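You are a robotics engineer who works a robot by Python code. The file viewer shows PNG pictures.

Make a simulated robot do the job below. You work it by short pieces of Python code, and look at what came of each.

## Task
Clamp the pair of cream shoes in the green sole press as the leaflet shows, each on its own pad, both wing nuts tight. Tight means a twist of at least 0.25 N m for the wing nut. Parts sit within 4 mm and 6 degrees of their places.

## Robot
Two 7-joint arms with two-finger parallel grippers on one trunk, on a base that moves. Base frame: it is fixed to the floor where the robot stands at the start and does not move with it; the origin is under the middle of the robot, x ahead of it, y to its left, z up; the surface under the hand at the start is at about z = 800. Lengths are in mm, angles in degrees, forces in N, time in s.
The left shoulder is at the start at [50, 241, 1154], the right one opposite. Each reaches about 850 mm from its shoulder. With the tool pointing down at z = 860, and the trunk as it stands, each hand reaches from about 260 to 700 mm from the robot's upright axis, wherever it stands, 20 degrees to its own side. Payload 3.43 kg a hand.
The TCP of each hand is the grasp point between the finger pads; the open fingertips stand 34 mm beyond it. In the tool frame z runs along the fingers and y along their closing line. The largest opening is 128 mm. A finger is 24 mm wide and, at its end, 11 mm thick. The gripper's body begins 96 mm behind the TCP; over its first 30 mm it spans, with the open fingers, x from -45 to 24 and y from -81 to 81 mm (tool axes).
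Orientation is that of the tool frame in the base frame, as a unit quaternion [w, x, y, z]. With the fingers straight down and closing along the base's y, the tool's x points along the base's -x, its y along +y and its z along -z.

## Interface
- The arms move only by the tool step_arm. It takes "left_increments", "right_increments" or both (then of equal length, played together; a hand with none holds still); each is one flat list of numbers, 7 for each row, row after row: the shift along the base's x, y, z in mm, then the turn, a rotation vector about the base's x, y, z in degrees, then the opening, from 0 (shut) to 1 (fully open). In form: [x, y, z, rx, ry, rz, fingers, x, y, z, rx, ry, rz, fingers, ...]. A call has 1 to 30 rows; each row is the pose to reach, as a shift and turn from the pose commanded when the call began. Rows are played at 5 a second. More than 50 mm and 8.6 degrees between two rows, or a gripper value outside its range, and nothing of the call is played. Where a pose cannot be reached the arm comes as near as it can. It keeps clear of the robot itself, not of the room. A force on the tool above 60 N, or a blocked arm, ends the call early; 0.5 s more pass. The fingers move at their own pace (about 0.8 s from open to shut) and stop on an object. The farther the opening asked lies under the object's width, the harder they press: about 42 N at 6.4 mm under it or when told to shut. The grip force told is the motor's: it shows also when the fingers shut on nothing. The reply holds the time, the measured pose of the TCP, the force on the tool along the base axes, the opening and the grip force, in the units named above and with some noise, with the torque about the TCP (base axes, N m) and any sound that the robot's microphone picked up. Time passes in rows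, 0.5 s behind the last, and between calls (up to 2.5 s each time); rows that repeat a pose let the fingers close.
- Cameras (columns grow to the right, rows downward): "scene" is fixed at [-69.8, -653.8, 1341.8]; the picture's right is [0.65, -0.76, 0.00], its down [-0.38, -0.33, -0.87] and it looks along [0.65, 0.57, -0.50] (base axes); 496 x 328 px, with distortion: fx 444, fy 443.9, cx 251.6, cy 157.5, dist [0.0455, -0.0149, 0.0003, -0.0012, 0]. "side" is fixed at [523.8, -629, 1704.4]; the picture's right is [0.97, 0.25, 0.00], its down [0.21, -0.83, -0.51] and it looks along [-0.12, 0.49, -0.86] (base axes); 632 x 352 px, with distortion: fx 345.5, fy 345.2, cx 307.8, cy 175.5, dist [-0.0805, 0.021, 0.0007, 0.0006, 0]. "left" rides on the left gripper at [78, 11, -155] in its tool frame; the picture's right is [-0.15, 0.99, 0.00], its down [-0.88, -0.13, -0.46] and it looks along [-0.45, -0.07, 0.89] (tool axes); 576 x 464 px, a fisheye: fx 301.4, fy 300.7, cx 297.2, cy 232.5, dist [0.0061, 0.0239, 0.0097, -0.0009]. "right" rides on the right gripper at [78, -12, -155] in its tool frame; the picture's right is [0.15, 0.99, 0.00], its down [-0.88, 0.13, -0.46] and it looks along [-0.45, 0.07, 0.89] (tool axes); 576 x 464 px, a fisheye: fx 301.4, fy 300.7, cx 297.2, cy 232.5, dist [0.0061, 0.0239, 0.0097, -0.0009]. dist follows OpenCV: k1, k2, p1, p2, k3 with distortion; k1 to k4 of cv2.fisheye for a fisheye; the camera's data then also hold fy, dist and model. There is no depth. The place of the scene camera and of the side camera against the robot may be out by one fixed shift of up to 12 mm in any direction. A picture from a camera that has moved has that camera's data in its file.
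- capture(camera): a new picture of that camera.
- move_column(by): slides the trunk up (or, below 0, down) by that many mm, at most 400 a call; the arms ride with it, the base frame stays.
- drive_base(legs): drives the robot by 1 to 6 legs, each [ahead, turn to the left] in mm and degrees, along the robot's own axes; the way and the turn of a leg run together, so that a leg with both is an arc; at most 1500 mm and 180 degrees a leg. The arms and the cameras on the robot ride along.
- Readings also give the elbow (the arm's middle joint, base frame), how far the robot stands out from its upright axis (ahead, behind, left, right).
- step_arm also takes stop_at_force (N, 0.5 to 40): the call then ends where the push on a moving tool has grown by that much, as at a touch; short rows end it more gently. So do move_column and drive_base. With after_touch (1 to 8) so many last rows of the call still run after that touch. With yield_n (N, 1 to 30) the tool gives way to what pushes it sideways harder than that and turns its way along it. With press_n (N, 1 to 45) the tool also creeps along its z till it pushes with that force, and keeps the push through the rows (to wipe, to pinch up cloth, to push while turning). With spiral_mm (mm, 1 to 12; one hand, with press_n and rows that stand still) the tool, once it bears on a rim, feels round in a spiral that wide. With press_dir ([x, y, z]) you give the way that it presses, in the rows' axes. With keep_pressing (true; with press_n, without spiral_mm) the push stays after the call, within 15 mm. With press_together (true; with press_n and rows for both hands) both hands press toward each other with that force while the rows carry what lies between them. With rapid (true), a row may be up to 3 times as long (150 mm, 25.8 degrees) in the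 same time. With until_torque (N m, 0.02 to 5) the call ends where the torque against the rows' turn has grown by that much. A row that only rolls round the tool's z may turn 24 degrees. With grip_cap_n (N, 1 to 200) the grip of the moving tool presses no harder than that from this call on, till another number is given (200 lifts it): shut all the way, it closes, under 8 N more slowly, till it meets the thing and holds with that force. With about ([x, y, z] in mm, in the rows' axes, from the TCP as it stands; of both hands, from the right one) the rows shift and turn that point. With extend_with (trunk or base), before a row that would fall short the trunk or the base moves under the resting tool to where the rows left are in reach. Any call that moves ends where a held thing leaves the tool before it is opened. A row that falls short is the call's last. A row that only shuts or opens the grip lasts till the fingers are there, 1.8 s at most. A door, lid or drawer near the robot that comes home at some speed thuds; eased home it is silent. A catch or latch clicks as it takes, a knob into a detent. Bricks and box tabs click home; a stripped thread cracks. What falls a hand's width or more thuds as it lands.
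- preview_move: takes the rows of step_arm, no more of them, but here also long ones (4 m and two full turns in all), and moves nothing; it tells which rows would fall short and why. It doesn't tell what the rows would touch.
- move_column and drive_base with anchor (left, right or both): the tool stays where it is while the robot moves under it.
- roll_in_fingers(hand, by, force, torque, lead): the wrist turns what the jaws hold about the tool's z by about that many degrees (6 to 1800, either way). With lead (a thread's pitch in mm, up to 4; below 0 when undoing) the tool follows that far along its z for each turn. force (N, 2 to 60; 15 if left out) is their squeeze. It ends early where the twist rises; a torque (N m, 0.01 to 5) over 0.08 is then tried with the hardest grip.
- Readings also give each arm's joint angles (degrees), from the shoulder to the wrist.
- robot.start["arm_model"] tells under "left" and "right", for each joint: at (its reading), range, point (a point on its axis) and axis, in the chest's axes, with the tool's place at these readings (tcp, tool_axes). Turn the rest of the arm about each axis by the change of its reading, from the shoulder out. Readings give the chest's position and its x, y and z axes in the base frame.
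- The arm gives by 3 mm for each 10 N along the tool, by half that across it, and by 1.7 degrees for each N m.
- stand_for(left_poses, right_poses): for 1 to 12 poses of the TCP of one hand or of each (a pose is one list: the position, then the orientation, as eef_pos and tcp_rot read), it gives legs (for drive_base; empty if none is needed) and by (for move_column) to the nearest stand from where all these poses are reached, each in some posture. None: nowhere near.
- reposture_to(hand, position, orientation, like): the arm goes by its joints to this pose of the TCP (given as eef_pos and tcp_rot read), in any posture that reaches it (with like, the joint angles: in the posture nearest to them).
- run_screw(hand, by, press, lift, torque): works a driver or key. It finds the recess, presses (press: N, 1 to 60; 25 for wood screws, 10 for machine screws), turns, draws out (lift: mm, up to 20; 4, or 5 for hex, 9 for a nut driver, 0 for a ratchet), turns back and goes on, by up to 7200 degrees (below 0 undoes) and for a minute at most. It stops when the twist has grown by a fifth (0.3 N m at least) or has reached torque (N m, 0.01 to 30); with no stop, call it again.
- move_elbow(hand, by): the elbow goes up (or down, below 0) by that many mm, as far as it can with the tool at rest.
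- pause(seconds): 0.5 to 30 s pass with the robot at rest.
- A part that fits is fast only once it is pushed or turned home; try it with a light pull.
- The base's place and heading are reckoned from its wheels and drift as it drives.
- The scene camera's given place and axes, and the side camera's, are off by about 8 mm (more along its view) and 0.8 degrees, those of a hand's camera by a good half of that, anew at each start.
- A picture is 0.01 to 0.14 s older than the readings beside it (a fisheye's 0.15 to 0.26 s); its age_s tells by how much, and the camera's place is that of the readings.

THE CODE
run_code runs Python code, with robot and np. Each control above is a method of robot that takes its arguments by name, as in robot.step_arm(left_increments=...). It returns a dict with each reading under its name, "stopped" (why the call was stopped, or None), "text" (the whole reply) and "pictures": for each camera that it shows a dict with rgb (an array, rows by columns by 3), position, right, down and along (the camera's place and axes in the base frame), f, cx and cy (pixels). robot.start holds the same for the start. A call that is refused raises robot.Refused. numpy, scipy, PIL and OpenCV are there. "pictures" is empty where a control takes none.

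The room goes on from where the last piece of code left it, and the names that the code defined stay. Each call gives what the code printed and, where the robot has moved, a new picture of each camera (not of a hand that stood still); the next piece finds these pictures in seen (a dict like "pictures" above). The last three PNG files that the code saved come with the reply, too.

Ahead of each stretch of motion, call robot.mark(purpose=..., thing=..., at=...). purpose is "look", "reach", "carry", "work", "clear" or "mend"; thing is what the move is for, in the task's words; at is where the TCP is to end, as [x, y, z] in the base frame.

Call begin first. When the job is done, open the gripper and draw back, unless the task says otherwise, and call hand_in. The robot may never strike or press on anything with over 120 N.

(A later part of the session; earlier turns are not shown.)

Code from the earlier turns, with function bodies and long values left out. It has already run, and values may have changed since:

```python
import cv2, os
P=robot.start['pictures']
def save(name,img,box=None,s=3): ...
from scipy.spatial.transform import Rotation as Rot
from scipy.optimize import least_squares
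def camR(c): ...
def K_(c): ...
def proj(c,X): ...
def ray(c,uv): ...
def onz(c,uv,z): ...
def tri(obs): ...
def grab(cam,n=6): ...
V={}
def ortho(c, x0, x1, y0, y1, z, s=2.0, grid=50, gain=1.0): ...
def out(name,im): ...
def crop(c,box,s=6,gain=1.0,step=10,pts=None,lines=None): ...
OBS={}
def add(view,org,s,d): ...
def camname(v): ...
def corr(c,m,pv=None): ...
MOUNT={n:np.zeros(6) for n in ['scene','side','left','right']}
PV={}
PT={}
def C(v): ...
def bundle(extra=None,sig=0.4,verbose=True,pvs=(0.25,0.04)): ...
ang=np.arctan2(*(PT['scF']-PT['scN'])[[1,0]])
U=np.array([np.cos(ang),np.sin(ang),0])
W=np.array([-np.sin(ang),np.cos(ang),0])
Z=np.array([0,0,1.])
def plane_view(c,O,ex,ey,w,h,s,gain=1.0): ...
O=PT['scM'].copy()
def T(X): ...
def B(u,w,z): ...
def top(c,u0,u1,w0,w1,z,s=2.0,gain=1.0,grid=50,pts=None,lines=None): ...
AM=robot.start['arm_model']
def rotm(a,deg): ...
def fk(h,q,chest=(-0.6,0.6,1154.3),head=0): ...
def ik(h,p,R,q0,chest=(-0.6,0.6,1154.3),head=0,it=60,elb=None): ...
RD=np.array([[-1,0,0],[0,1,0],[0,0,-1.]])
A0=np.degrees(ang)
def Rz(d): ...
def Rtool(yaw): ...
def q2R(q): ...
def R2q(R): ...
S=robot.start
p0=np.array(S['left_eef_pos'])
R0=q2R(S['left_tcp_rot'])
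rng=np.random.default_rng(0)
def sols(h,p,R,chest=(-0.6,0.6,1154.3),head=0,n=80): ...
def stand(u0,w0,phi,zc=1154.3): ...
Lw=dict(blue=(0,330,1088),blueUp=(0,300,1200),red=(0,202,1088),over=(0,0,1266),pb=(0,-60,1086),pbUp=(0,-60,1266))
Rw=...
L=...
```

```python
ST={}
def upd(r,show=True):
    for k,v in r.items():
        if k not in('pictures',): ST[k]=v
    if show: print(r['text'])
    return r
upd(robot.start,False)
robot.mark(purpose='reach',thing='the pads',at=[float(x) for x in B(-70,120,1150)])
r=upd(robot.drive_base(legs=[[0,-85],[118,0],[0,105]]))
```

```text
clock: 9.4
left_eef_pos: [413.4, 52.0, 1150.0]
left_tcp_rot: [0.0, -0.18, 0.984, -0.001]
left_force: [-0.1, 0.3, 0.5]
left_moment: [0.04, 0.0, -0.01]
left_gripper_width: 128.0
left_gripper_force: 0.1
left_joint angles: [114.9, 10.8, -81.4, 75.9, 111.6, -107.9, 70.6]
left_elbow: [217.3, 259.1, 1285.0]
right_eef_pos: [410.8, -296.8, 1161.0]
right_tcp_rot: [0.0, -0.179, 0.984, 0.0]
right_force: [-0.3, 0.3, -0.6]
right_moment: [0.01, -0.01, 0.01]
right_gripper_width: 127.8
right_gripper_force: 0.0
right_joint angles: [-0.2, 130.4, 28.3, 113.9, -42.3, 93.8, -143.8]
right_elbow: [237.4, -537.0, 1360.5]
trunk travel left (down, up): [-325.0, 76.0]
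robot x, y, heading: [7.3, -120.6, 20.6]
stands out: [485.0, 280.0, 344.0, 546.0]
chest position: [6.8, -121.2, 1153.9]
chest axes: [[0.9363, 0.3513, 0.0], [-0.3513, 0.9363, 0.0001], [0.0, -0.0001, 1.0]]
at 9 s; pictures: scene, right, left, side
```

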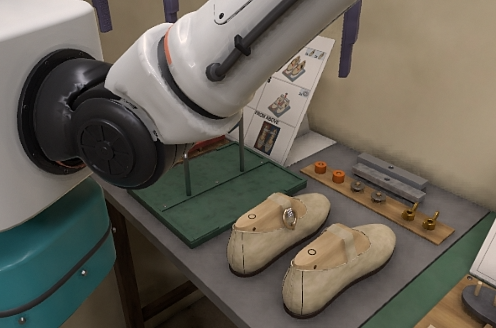

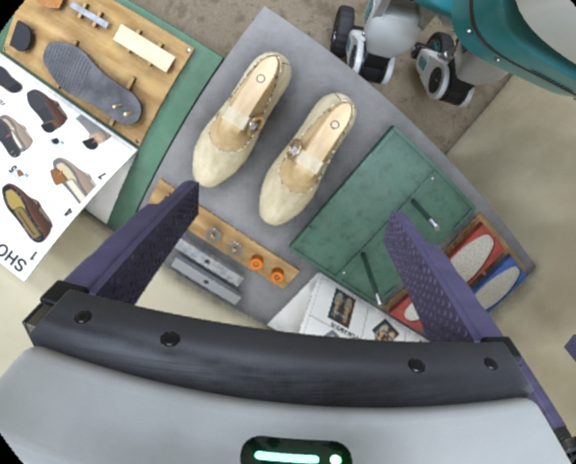

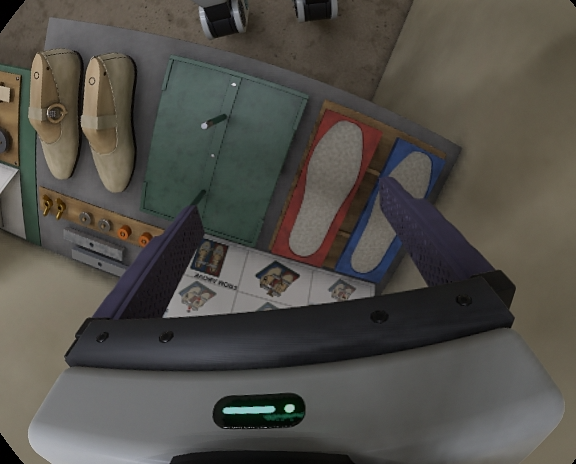

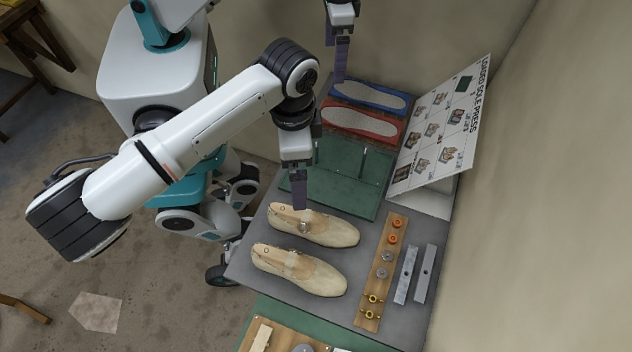

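```python
def tool_of(c,h):
    # tool pose implied by the nominal camera pose
    Rc=camR(c); R=Rc.T@CAMT[h][1]; return np.array(c['position'])-R@CAMT[h][0],R
CAMT={}
for h in ['left','right']:
    Rt=q2R(S[h+'_tcp_rot']); c=P[h]
    CAMT[h]=(Rt.T@(np.array(c['position'])-np.array(S[h+'_eef_pos'])),camR(c)@Rt)
    print(h,CAMT[h])
for h in ['left','right']:
    V[h+'1']=grab(h,10)
    print(tool_of(V[h+'1'],h)[0],ST[h+'_eef_pos'])
def fingerlines(c,h,wd,v=None):
    p,R=tool_of(V[v],h); L=[]
    for s in (1,-1):
        y=s*wd/2
        L.append([(12,y,-20),(12,y,34),(-12,y,34),(-12,y,-20)]); L.append([(12,y,34),(12,y+s*11,34),(12,y+s*11,0)])
    return [proj(c,p+np.array(l)@R.T) for l in L]
ims=[]
for h in ['left','right']:
    v=h+'1'; c=C(v); L=fingerlines(c,h,128,v)
    ims.append(np.hstack([crop(c,(150,170,220,250),9,2.0 if h=='left' else 1.3,lines=L),crop(c,(365,165,435,245),9,2.0 if h=='left' else 1.3,lines=L)]))
out('a.png',ims[0]); out('b.png',ims[1])
```

```text
left (array([  78.        ,   11.89077591, -154.62409078]), array([[-0.1447    ,  0.98939842, -0.0017788 ],
       [-0.8805    , -0.12961174, -0.45574169],
       [-0.4513    , -0.06442007,  0.89003062]]))
right (array([  77.3,  -10.8, -154.1]), array([[ 0.1456,  0.9894,  0.0014],
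       [-0.8802,  0.1302, -0.4563],
       [-0.4516,  0.0652,  0.8899]]))
[ 413.59890674   51.02163705 1149.38868928] [413.4, 52.0, 1150.0]
[ 411.5260922  -296.59038982 1161.03970345] [410.8, -296.8, 1161.0]
at 9 s; pictures: a.png, b.png
```

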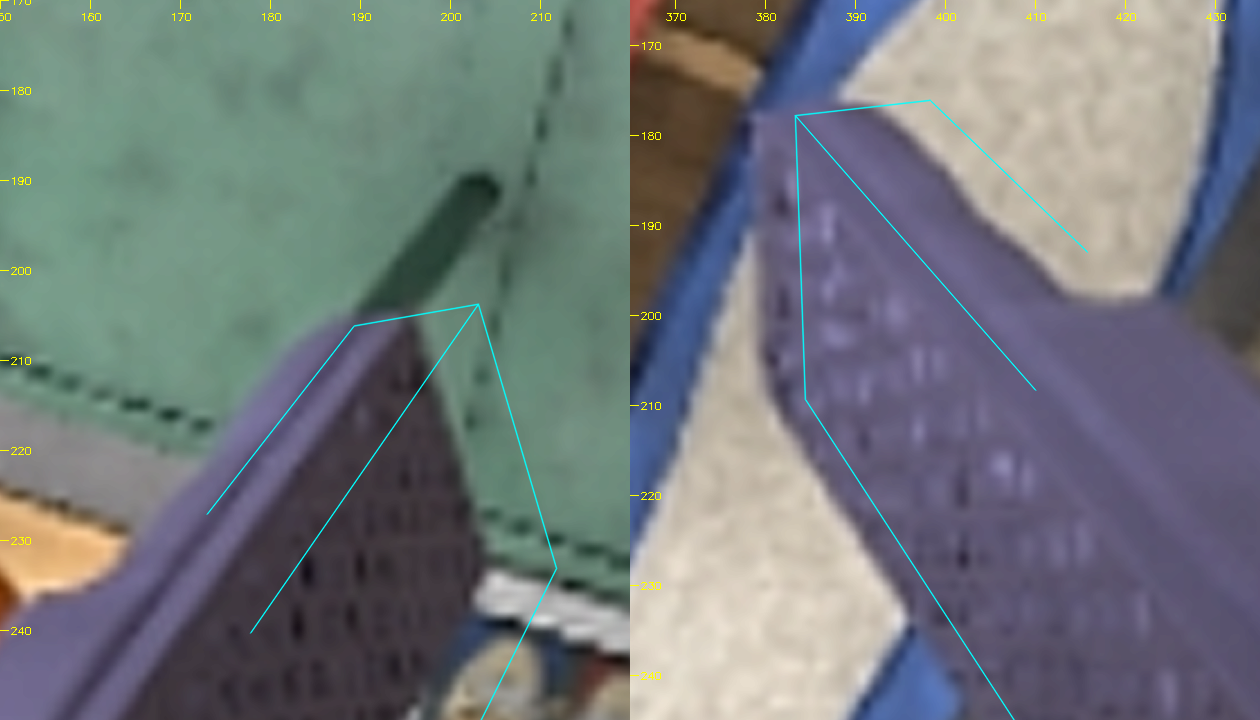

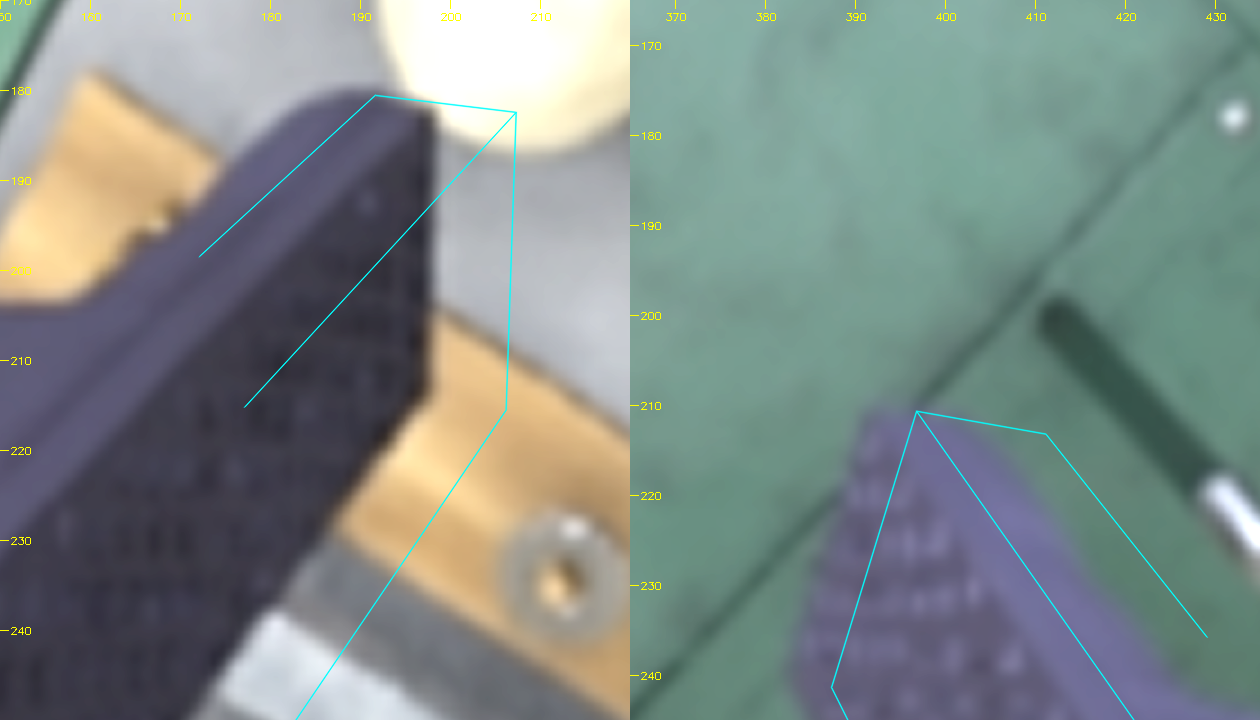

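```python
CAMT['left']=(np.array([78,11.3,-155.]),np.array([[-0.1455,0.9894,0],[-0.8803,-0.1295,-0.4563],[-0.4515,-0.0664,0.8898]]))
CAMT['right']=(np.array([78,-11.6,-155.]),np.array([[0.1455,0.9894,0],[-0.8803,0.1295,-0.4563],[-0.4515,0.0664,0.8898]]))
for h in CAMT:
    u_,_,vt=np.linalg.svd(CAMT[h][1]); CAMT[h]=(CAMT[h][0],u_@vt)
def toolcam(h,m=None):
    c=dict(P[h]); c['position']=CAMT[h][0]; c['right'],c['down'],c['along']=CAMT[h][1]
    return corr(c,MOUNT[h] if m is None else m)
FING={'left':[((1,-1),(195.8,204.8)),((-1,-1),(204.1,233.1)),((1,1),(378.6,177.4)),((-1,1),(380,207.8))],
      'right':[((1,-1),(198.3,182)),((-1,-1),(197.8,213.9)),((1,1),(391.2,210.3)),((-1,1),(382.6,239.4))]}
FG=np.array([64.,12,34]); DRIFT=np.zeros(3); OLD={'left0','right0','left0h'}
def drift(c,d):
    c=dict(c); R=Rz(d[2]); o=np.array([0,-60,0.])
    c['position']=R@(np.array(c['position'])-o)+o+[d[0],d[1],0]
    for k in('right','down','along'): c[k]=R@c[k]
    return c
def C(v):
    c=corr(V[v],MOUNT[camname(v)],PV.get(v))
    return drift(c,DRIFT) if (v in OLD or camname(v) in('scene','side')) else c
EXTRA=[]
def bundle(sig=0.4,verbose=False,pvs=(0.3,0.05)):
    global FG,DRIFT
    names=[k for k in OBS if len(OBS[k])>=2]
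    views=sorted({v for k in names for v in OBS[k]})
    hv=[v for v in views if camname(v) in('left','right')]
    cn=list(MOUNT)
    X0=np.array([PT[k] if k in PT else tri([(C(v),uv) for v,uv in OBS[k].items()])[0] for k in names])
    idx={v:[i for i,k in enumerate(names) if v in OBS[k]] for v in views}
    uvs={v:np.array([OBS[names[i]][v] for i in idx[v]]) for v in views}
    def unpack(p):
        M={n:p[6*i:6*i+6] for i,n in enumerate(cn)}
        Q={v:p[30+6*i:36+6*i] for i,v in enumerate(hv)}
        return M,p[24:27],p[27:30],Q,p[30+6*len(hv):].reshape(-1,3)
    def f(p):
        M,fg,d,Q,X=unpack(p); r=[]
        for v in views:
            c=corr(V[v],M[camname(v)],Q.get(v))
            if v in OLD or camname(v) in('scene','side'): c=drift(c,d)
            e=((proj(c,X[idx[v]])-uvs[v])/sig).ravel()
            r.append(np.sign(e)*np.sqrt(2*2.25*(np.sqrt(1+e*e/2.25)-1)))
        for n in cn:
            s=np.array([8,8,10,.6,.6,.6]) if n in('scene','side') else np.array([2.5,2.5,3.5,.35,.35,.35])
            r.append(M[n]/s)
        for h in FING:
            Xf=[(a*fg[1],b*fg[0],fg[2]) for (a,b),_ in FING[h]]
            r.append(((proj(toolcam(h,M[h]),Xf)-np.array([q for _,q in FING[h]]))/0.7).ravel())
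        r.append((fg-[64,12,34])/[1,0.5,0.7]); r.append(d/[8,8,1.5])
        for v in hv: r.append(Q[v]/np.array([pvs[0]]*3+[pvs[1]]*3))
        D=dict(zip(names,X))
        for ex in EXTRA: r.append(np.array(ex(D),float).ravel())
        return np.concatenate(r)
    p0=np.concatenate([MOUNT[n] for n in cn]+[FG,DRIFT]+[PV.get(v,np.zeros(6)) for v in hv]+[X0.ravel()])
    s=least_squares(f,p0,method='trf',x_scale='jac',max_nfev=30)
    M,FG,DRIFT,Q,X=unpack(s.x); MOUNT.update(M); PV.update(Q); PT.update(dict(zip(names,X)))
    cov=np.linalg.pinv(s.jac.T@s.jac); sd=np.sqrt(np.diag(cov)); Ms,_,ds,Qs,Xs=unpack(sd)
    print('cost',round(s.cost,1),'dof',len(s.fun)-len(p0),'FG',np.round(FG,1),'drift',np.round(DRIFT,2),np.round(ds,2))
    for n in cn: print(n,np.round(M[n],2),np.round(Ms[n],2))
    setframe()
    for i,k in enumerate(names):
        e={v:np.round(proj(C(v),X[i])[0]-uv,1).tolist() for v,uv in OBS[k].items()}
        bad={v:x for v,x in e.items() if np.hypot(*x)>1.0}
        if verbose or bad: print(k,np.round(T(X[i]),1),np.round(Xs[i],1),len(e),bad)
def setframe():
    global O,U,W,A0
    ang=np.arctan2(*(PT['scF']-PT['scN'])[[1,0]]); A0=np.degrees(ang)
    U=np.array([np.cos(ang),np.sin(ang),0]); W=np.array([-np.sin(ang),np.cos(ang),0]); O=(PT['scN']+PT['scM']+PT['scF'])/3*[1,1,0]
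    print('frame',np.round(O,2),round(A0,3))
bundle()
for h in ['left','right']:
    v=h+'1'; c=C(v); pts=proj(c,np.array(list(PT.values())))
    out(h+'.png',crop(c,(20,0,480,300) if h=='left' else (140,0,560,330),3.2,1.4 if h=='left' else 1,20,pts=pts))
```

```text
cost 57.8 dof 144 FG [65.  11.5 33.9] drift [ 0. -0. -0.] [8.  8.  1.5]
scene [-6.96  7.08 18.34 -0.09 -0.25  0.64] [1.96 2.92 2.41 0.2  0.16 0.17]
side [ 3.27 -5.24 -0.56  0.13 -0.38  0.58] [3.54 3.29 2.89 0.2  0.22 0.16]
left [ 5.2   1.38 -5.13 -0.38  0.42  0.42] [0.73 0.85 1.94 0.21 0.17 0.11]
right [ 3.5  -0.48  6.07  0.45 -0.28 -0.46] [0.71 0.77 1.85 0.19 0.17 0.12]
frame [472.03 -72.97   0.  ] -8.305
lfBR [160.3 -32.4 802.8] [ 8.4 18.3  2.8] 3 {'scene0': [-1.2, 0.6], 'left0': [-0.2, 1.3]}
rFR [140.5 152.4 827.8] [ 8.8 18.5  3. ] 3 {'side0': [-0.5, 1.2]}
at 9 s; pictures: left.png, right.png
```

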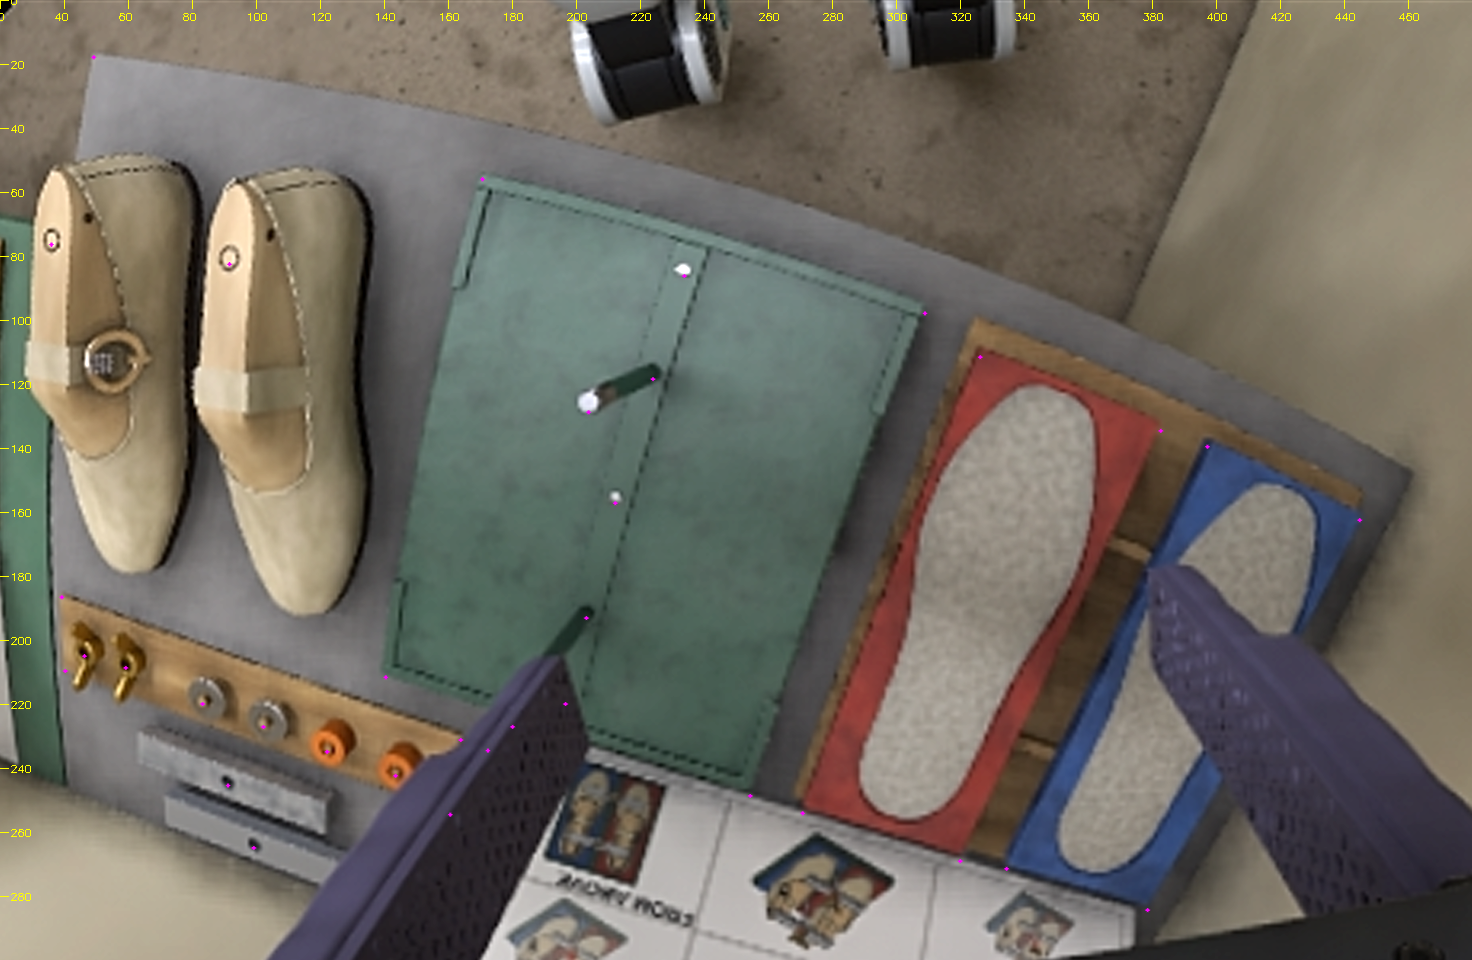

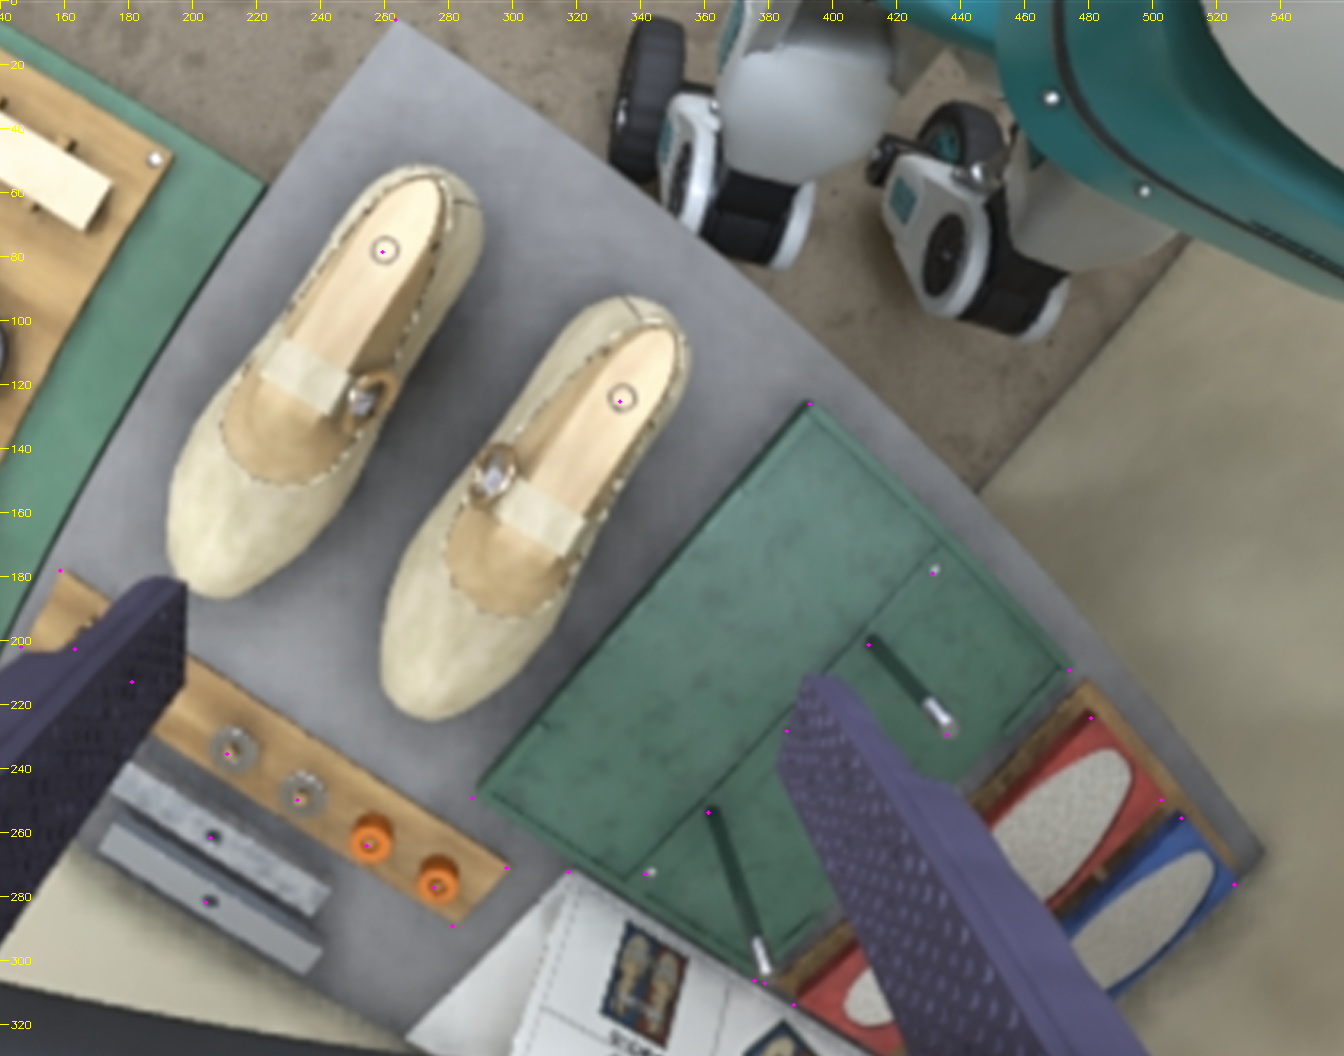

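```python
def patch(c,X,ex,ey,half,s):
    g=np.arange(-half*s,half*s+1)/s; a,b=np.meshgrid(g,g)
    uv=proj(c,X+a.reshape(-1,1)*ex+b.reshape(-1,1)*ey).astype(np.float32)
    H,Wd=c['rgb'].shape[:2]
    if uv.min()<2 or uv[:,0].max()>Wd-3 or uv[:,1].max()>H-3: return None
    im=cv2.remap(c['rgb'].astype(np.float32),uv[:,0].reshape(a.shape),uv[:,1].reshape(a.shape),cv2.INTER_CUBIC)
    return im
def onplane(c,uv,X,n):
    r=ray(c,uv)[0]; o=np.array(c['position']); return o+r*((X-o)@n)/(r@n)
def match(X,cs,uvs,cd,half=9,srch=6,n=None,s=2):
    if n is None: ex,ey,n=U,W,Z
    else: ex=W; ey=np.cross(n,W)
    Xs=onplane(cs,uvs,X,n)
    a=patch(cs,Xs,ex,ey,half,s); b=patch(cd,Xs,ex,ey,half+srch,s)
    if a is None or b is None: return None
    a=np.log(np.maximum(a,1)+15); b=np.log(np.maximum(b,1)+15)
    a=cv2.GaussianBlur(a,(0,0),0.5*s); b=cv2.GaussianBlur(b,(0,0),0.5*s)
    m=cv2.matchTemplate(b,a,cv2.TM_CCOEFF_NORMED); j,i=np.unravel_index(m.argmax(),m.shape)
    if min(i,j)==0 or max(i,j)==m.shape[0]-1: return None
    H=np.array([[m[j,i+1]-2*m[j,i]+m[j,i-1],(m[j+1,i+1]+m[j-1,i-1]-m[j+1,i-1]-m[j-1,i+1])/4],[0,m[j+1,i]-2*m[j,i]+m[j-1,i]]]); H[1,0]=H[0,1]
    ev=np.linalg.eigvalsh(-H)
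    if ev[0]<=0: return None
    d=-np.linalg.solve(H,[(m[j,i+1]-m[j,i-1])/2,(m[j+1,i]-m[j-1,i])/2])
    if np.abs(d).max()>1.2: return None
    sh=(np.array([i,j])+d)/s-srch
    return proj(cd,Xs+sh[0]*ex+sh[1]*ey)[0],m[j,i],ev[0]/ev[1],sh
def bodymask(c,h,wd):
    tc=toolcam(h); m=np.zeros(c['rgb'].shape[:2],np.uint8)
    boxes=[((-16,16),(s*wd/2,s*(wd/2+19)),(-100,37)) for s in(1,-1)]+[((-45,26),(-85,85),(-130,-88))]
    for bx,by,bz in boxes:
        g=np.array([(x,y,z) for x in np.linspace(*bx,5) for y in np.linspace(*by,25) for z in np.linspace(*bz,25)])
        for p in proj(tc,g): cv2.circle(m,(int(p[0]),int(p[1])),9,255,-1)
    m[350:]=255
    return m
MASK={}
def vis(v,uv):
    if v not in MASK: return True
    x,y=int(round(uv[0])),int(round(uv[1]))
    return 0<=x<576 and 0<=y<464 and MASK[v][y,x]==0
for v in ['left0','right0','left1','right1']: MASK[v]=bodymask(V[v],camname(v),128)
NORM={}
def extend(v,names=None,thr=0.8,srch=6,half=9,show=True):
    cd=C(v); got={}
    for k in (names or list(OBS)):
        if v in OBS[k] or k not in PT or k in SKIP: continue
        X=PT[k]; uv=proj(cd,X)[0]
        if not vis(v,uv): continue
        dv=(X-cd['position']); dv/=np.linalg.norm(dv)
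        cand=sorted(OBS[k],key=lambda s_: -((X-C(s_)['position'])/np.linalg.norm(X-C(s_)['position']))@dv+ (0.15 if camname(s_) in('scene','side') else 0))
        sv=cand[0]
        r=match(X,C(sv),OBS[k][sv],cd,half,srch,NORM.get(k))
        if r is not None and r[1]>thr and r[2]>0.12:
            OBS[k][v]=tuple(r[0]); got[k]=np.round(r[3],1).tolist()
    if show: print(v,len(got),got if len(got)<30 else np.median(list(got.values()),0))
SKIP={'tipN','tipF','baseN','baseF','lfBR','lfTR','lfTL','lfBL'}
extend('left1'); extend('right1')
add('left1',(20,0),3.2,dict(tipN=(588,402)))
add('right1',(140,0),3.2,dict(tipN=(949,731)))
bundle()
```

```text
left1 15 {'scN': [-3.4, -1.4], 'scM': [-3.1, -1.1], 'pNL': [-3.4, -1.7], 'pNR': [-2.4, -1.0], 'ring1': [-2.6, -0.3], 'ring2': [-2.3, 0.5], 'nu1': [-2.8, 0.9], 'nu2': [-2.7, 1.2], 'bh1': [-3.5, 0.1], 'bh2': [-1.1, 1.0], 'stNR': [-1.7, 1.5], 'rNL': [-4.6, -2.1], 'rNR': [-4.6, -1.0], 'bNR': [-4.0, 5.5], 'tNR': [-2.0, -0.1]}
right1 16 {'scN': [-2.5, -0.1], 'scF': [-4.2, 1.1], 'pNL': [-3.1, -0.0], 'ring1': [-1.9, -0.0], 'ring2': [-1.2, 0.4], 'or2': [-2.4, 1.6], 'wa1': [-1.9, 0.8], 'wa2': [-2.1, 1.9], 'bh1': [-3.2, 1.7], 'bh2': [0.2, 1.7], 'stNL': [-1.5, 2.6], 'rNL': [-2.0, 1.2], 'rNR': [-1.9, 0.8], 'bNL': [-4.1, 2.1], 'bNR': [-2.1, 2.9], 'stFL': [-3.6, 1.4]}
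cost 74.7 dof 210 FG [65.1 11.5 34. ] drift [-2.95 -2.23  0.26] [0.58 0.81 0.07]
scene [-5.62  7.3  19.34 -0.08 -0.4   0.71] [1.85 2.63 2.22 0.18 0.15 0.16]
side [ 3.28 -4.07  1.53  0.24 -0.44  0.55] [3.38 3.09 2.6  0.19 0.2  0.14]
left [ 5.07  2.04 -4.9  -0.2   0.45  0.4 ] [0.64 0.74 1.92 0.17 0.15 0.1 ]
right [ 3.15  0.09  5.92  0.63 -0.18 -0.48] [0.66 0.69 1.84 0.16 0.16 0.11]
frame [467.73 -72.71   0.  ] -7.954
lfBR [159.9 -32.4 803.2] [1.7 1.2 2.6] 3 {'scene0': [-1.2, 0.6], 'left0': [-0.2, 1.3]}
pNR [-144.9 -119.   815.4] [1.3 0.9 2.2] 5 {'right0': [-0.6, 1.0]}
rFR [140.2 151.9 828.5] [1.8 1.3 2.8] 3 {'side0': [-0.6, 1.2]}
at 9 s; pictures: none, as the robot has not moved
```

```python
tc=toolcam('left')
for uv in [(28,425),(565,410),(66,357),(80,322),(513,283),(515,320),(70,365),(512,325)]:
    print(uv,[np.round(onplane(tc,uv,np.array([x,0,0.]),np.array([1.,0,0])),0) for x in (14,19,24)])
out('a.png',top(C('left1'),-165,165,130,430,828,4,1.5))
out('b.png',top(C('left1'),-165,165,-135,135,817,4,1.7))
V['side1']=grab('side',8); V['scene1']=grab('scene',6)
out('c.png',crop(V['side1'],(255,0,385,215),6,1.2))
```

```text
(28, 425) [array([  14.,  -73., -136.]), array([  19.,  -66., -138.]), array([  24.,  -59., -140.])]
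(565, 410) [array([  14.,   68., -140.]), array([  19.,   63., -142.]), array([  24.,   59., -143.])]
(66, 357) [array([  14.,  -76., -108.]), array([  19.,  -68., -112.]), array([  24.,  -61., -116.])]
(80, 322) [array([ 14., -81., -89.]), array([ 19., -74., -94.]), array([  24.,  -66., -100.])]
(513, 283) [array([ 14.,  81., -95.]), array([  19.,   76., -100.]), array([  24.,   71., -105.])]
(515, 320) [array([  14.,   71., -110.]), array([  19.,   67., -114.]), array([  24.,   63., -118.])]
(70, 365) [array([  14.,  -71., -111.]), array([  19.,  -64., -115.]), array([  24.,  -57., -119.])]
(512, 325) [array([  14.,   69., -112.]), array([  19.,   65., -115.]), array([  24.,   61., -119.])]
at 9 s; pictures: a.png, b.png, c.png
```

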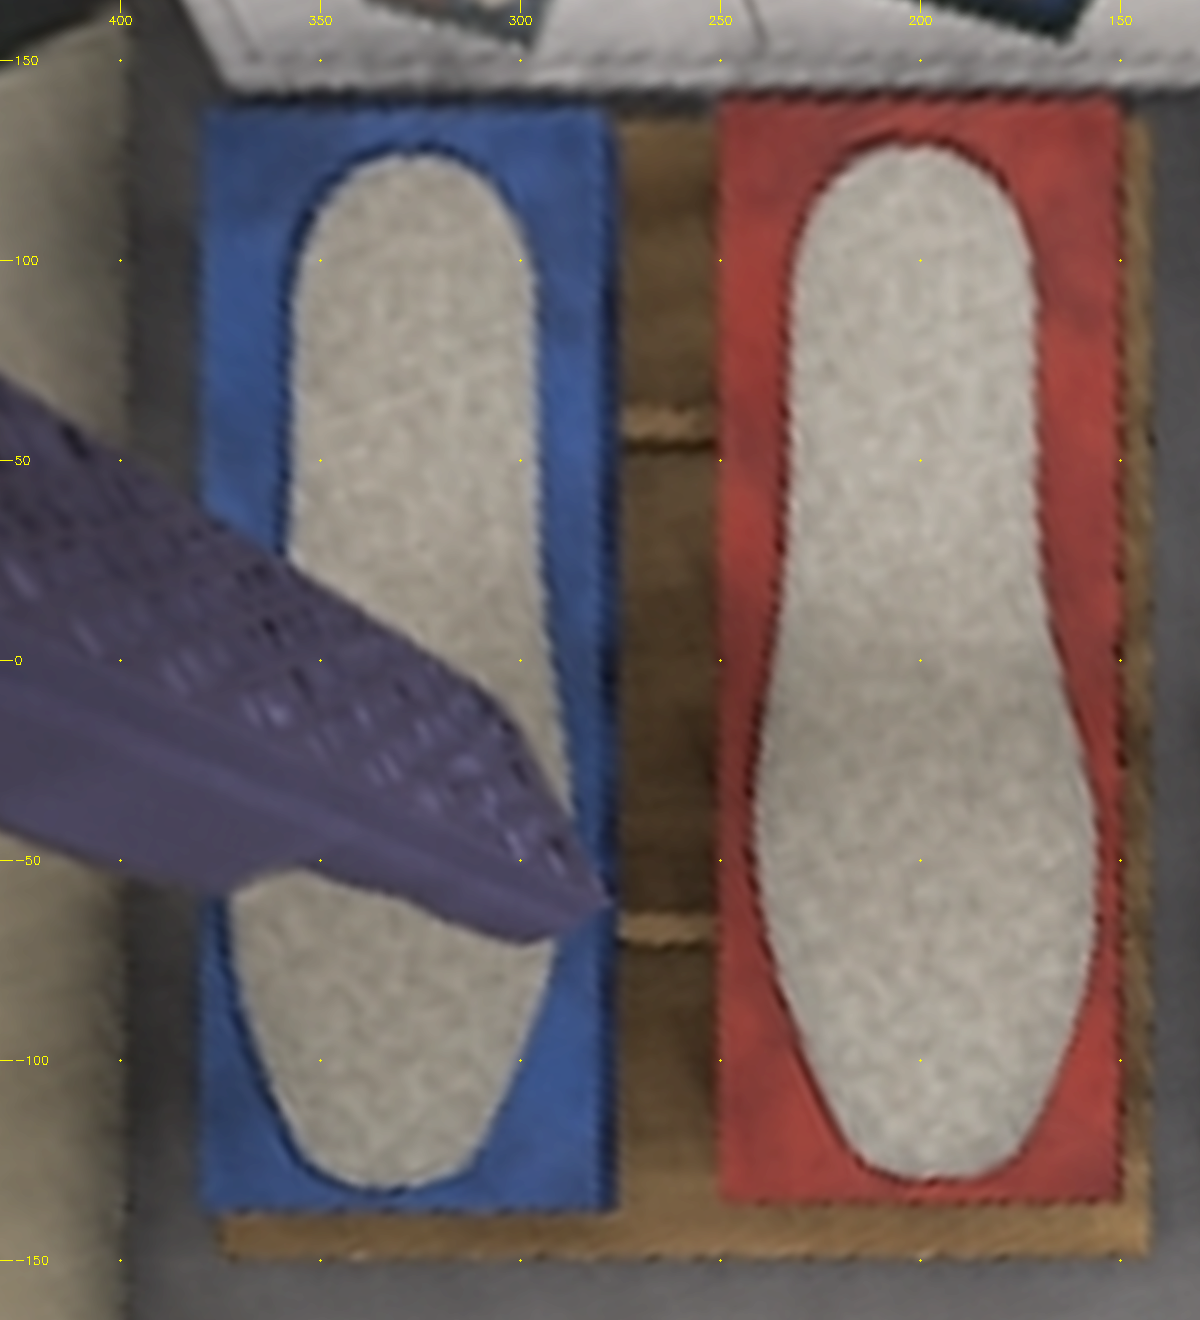

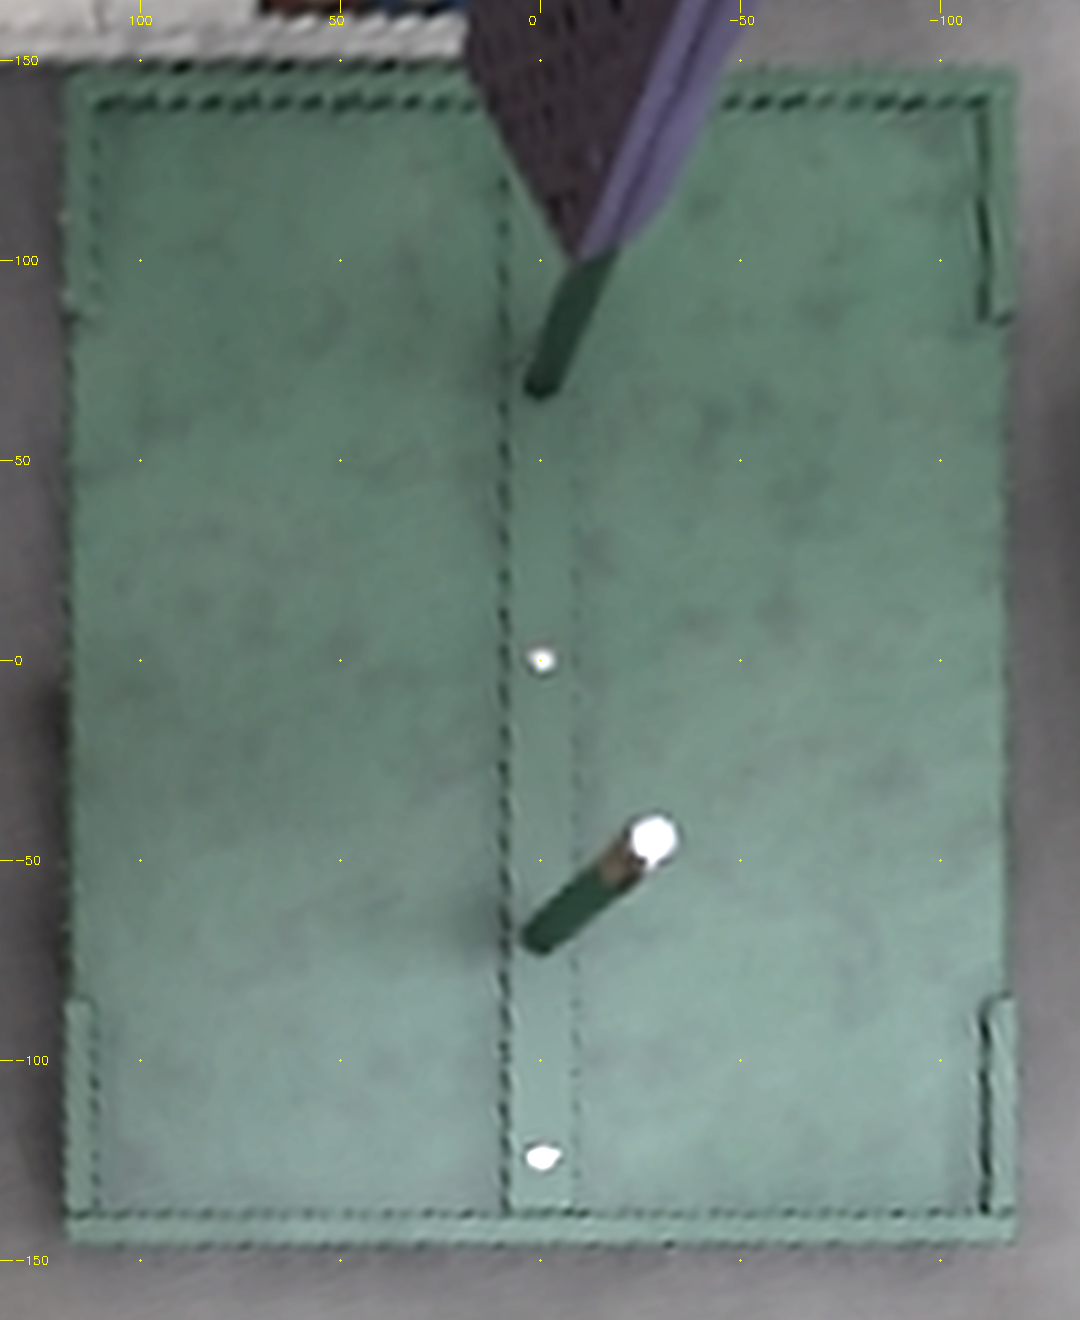

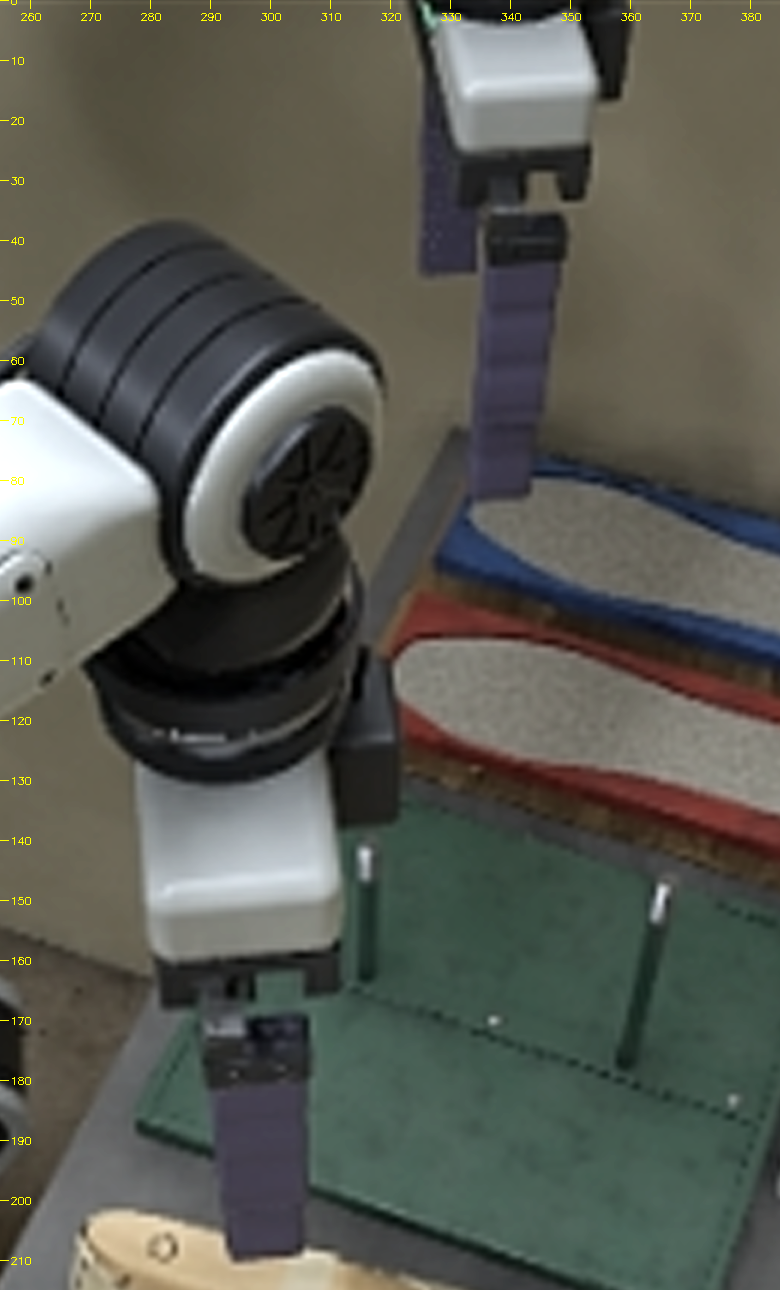

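```python
print([robot.capture(camera='left')['pictures']['left']['position'].tolist() for i in range(4)])
from scipy.spatial.transform import Slerp
CMD={}
for h in ['left','right']:
    p,R=tool_of(V[h+'1'],h); CMD[h]=[p,R,1.0]; print(h,p,ST[h+'_eef_pos'],np.degrees(Rot.from_matrix(R@q2R(ST[h+'_tcp_rot']).T).as_rotvec()))
def rv(R): return np.degrees(Rot.from_matrix(R).as_rotvec())
def path(start,wps,v=32,w=7.5,n=None,blend=25,ease=True):
    """start,wps: (pos,R,grip). returns list of (pos,R,grip) rows on a rounded polyline"""
    Ps=[np.array(start[0],float)]; Rs=[start[1]]; G=[start[2]]
    for p,R,g in wps:
        Ps.append(np.array(p,float)); Rs.append(Rs[-1] if R is None else R); G.append(G[-1] if g is None else g)
    Ps=np.array(Ps)
    seg=[max(np.linalg.norm(Ps[i+1]-Ps[i])/v,np.linalg.norm(rv(Rs[i+1]@Rs[i].T))/w,1e-3) for i in range(len(Ps)-1)]
    s=np.r_[0,np.cumsum(seg)]; sl=Slerp(s,Rot.from_matrix(np.array(Rs)))
    def pos(t):
        for i in range(1,len(Ps)-1):
            l0=np.linalg.norm(Ps[i]-Ps[i-1]); l1=np.linalg.norm(Ps[i+1]-Ps[i])
            a=seg[i-1]*min(0.5,blend/max(l0,1e-6)); b=seg[i]*min(0.5,blend/max(l1,1e-6))
            if blend and s[i]-a<t<s[i]+b:
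                x=(t-s[i]+a)/(a+b); A_=Ps[i]+(Ps[i-1]-Ps[i])*a/seg[i-1]; B_=Ps[i]+(Ps[i+1]-Ps[i])*b/seg[i]
                return (1-x)**2*A_+2*x*(1-x)*Ps[i]+x*x*B_
        return np.array([np.interp(t,s,Ps[:,k]) for k in range(3)])
    if n is None: n=int(np.ceil(s[-1]))+(2 if ease and s[-1]>1 else 0)
    n=max(n,1); wts=np.ones(n)
    if ease and n>=4: wts[0]=0.45; wts[-1]=0.3; wts[1]=0.85; wts[-2]=min(wts[-2],0.7)
    ts=np.minimum(np.cumsum(wts)/wts.sum()*s[-1],s[-1])
    return [(pos(t),sl(t).as_matrix(),float(np.interp(t,s,G))) for t in ts]
def flat(h,rows):
    p0,R0,_=CMD[h]; L=[]
    for p,R,g in rows: L+=[float(x) for x in np.r_[p-p0,rv(R@R0.T),np.clip(g,0,1)]]
    return L
def play(h,rows,show=True,**kw):
    r=robot.step_arm(**{h+'_increments':flat(h,rows)},**kw); upd(r,False)
    if r['stopped'] is None and not any(k in kw for k in('press_n','yield_n')): CMD[h]=list(rows[-1])
    else: CMD[h]=[np.array(ST[h+'_eef_pos']),q2R(ST[h+'_tcp_rot']),rows[-1][2]]
    if show: rep(h,r)
    return r
def rep(h,r):
    known=('clock','left_','right_','trunk','robot x','stands','chest')
    other=[l for l in r['text'].split('\n') if not l.startswith(known)]
    R=q2R(ST[h+'_tcp_rot']); F=np.array(ST[h+'_force']); M=np.array(ST[h+'_moment'])
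    print('t',ST['clock'],h,'tcp',np.round(T(ST[h+'_eef_pos']),1),'rot',np.round(Rz(-A0)@rv(R@Rtool(0).T),1),'F',np.round(Rz(-A0)@F,1),'M',np.round(Rz(-A0)@M,2),'w',ST[h+'_gripper_width'],'gf',ST[h+'_gripper_force'])
    print('   q',ST[h+'_joint angles'],'elbow',np.round(T(ST[h+'_elbow'])),'chest z',ST['chest position'][2],'stopped',r['stopped'],other)
def move(h,wps,v=32,w=7.5,n=None,blend=25,ease=True,hold=0,**kw):
    rows=path(CMD[h],wps,v,w,n,blend,ease); rows+= [rows[-1]]*hold
    return play(h,rows,**kw)
def prev(h,wps,**k):
    return robot.preview_move(**{h+'_increments':flat(h,path(CMD[h],wps,**k))})['text']
def mark(purpose,thing,at): robot.mark(purpose=purpose,thing=thing,at=[round(float(x),1) for x in at])
def sim(h,wps,q=None,start=None,**k):
    q=np.array(ST[h+'_joint angles'] if q is None else q); 
    for p,R,g in path(start or CMD[h],wps,**k):
        q,e=ik(h,p,R,q,ST['chest position'],ST['robot x, y, heading'][2])
        print(np.round(T(p)),np.round(q),round(e,1),np.round(T(fk(h,q,ST['chest position'],ST['robot x, y, heading'][2])[2][3])))
    return q
wps=[(B(14,200.3,935),Rtool(0),0.93)]
print(prev('left',wps)); sim('left',wps)
```

```text
[[336.3, 35.1, 1304.0], [336.3, 35.1, 1304.0], [336.3, 35.1, 1304.0], [336.3, 35.1, 1304.0]]
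left [ 413.22780135   51.88451183 1148.96102573] [413.4, 52.0, 1150.0] [ 0.07698214  0.04166373 -0.12156138]
right [ 411.99219985 -295.77983678 1160.1479484 ] [410.8, -296.8, 1161.0] [0.06293575 0.07849013 0.01994361]
every row is in reach
[ -67.  120. 1137.] [ 114.   11.  -82.   76.  110. -107.   68.] 0.0 [-293.  294. 1279.]
[ -58.  129. 1115.] [ 111.   12.  -83.   77.  108. -105.   64.] 0.0 [-291.  299. 1267.]
[ -48.  139. 1090.] [ 108.   12.  -84.   76.  106. -103.   59.] 0.0 [-288.  304. 1252.]
[ -37.  149. 1064.] [ 106.   13.  -86.   76.  103. -101.   54.] 0.0 [-285.  308. 1238.]
[ -27.  160. 1038.] [103.  13. -87.  75. 101. -99.  48.] 0.0 [-283.  310. 1224.]
[ -17.  170. 1012.] [101.  13. -88.  73.  99. -97.  42.] 0.0 [-280.  311. 1210.]
[ -7. 180. 987.] [ 98.  12. -90.  70.  97. -94.  36.] 0.0 [-276.  310. 1197.]
[  4. 190. 961.] [ 96.  12. -91.  67.  95. -92.  30.] 0.0 [-273.  308. 1183.]
[ 11. 197. 943.] [ 94.  11. -92.  64.  94. -91.  26.] 0.0 [-270.  305. 1174.]
[ 14. 200. 935.] [ 93.  11. -92.  63.  93. -90.  24.] 0.0 [-268.  304. 1170.]
at 9 s; pictures: scene, side
```

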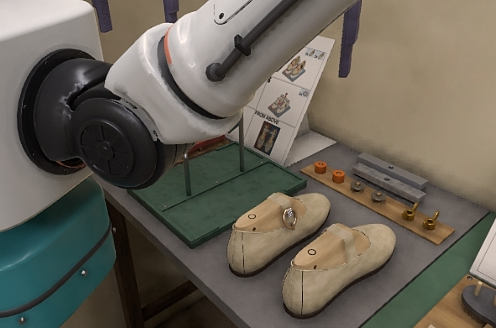

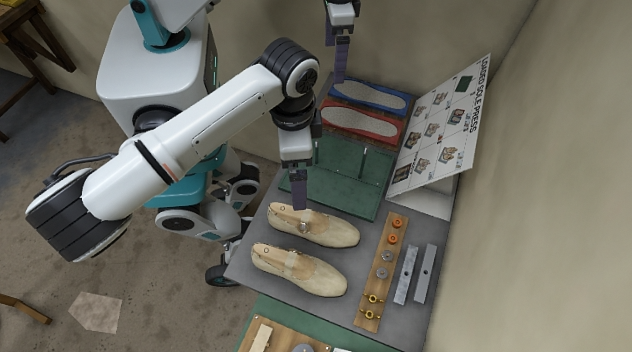

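```python
mark('reach','red pad',B(14,200.3,853))
r=move('left',wps)
def look(h,name,n=8):
    V[name]=grab(h,n); p,R=tool_of(V[name],h); MASK[name]=bodymask(V[name],h,ST[h+'_gripper_width'])
    print(name,'cam-implied tcp',np.round(T(p),2),'minus cmd',np.round(Rz(-A0)@(p-CMD[h][0]),2),np.round(Rz(-A0)@rv(R@CMD[h][1].T),2))
look('left','left2')
out('a.png',crop(V['left2'],(60,0,576,330),2.8,1.4,20,pts=proj(C('left2'),np.array(list(PT.values())))))
```

```text
t 12.1 left tcp [ 13.  197.6 936.3] rot [-0.1 -0.1 -0.1] F [ 0.9  0.6 -0.2] M [-0.    0.01  0.01] w 119.0 gf 0.2
   q [94.7, 10.7, -94.9, 63.8, 95.9, -88.4, 24.2] elbow [-269.  304. 1178.] chest z 1153.7 stopped None ["left joints allow a turn about the tool's z of: [190.0, -150.0]"]
left2 cam-implied tcp [ 13.83 199.04 934.55] minus cmd [-0.17 -1.26 -0.45] [-0.07 -0.03 -0.17]
at 12 s; pictures: scene, left, side, a.png
```

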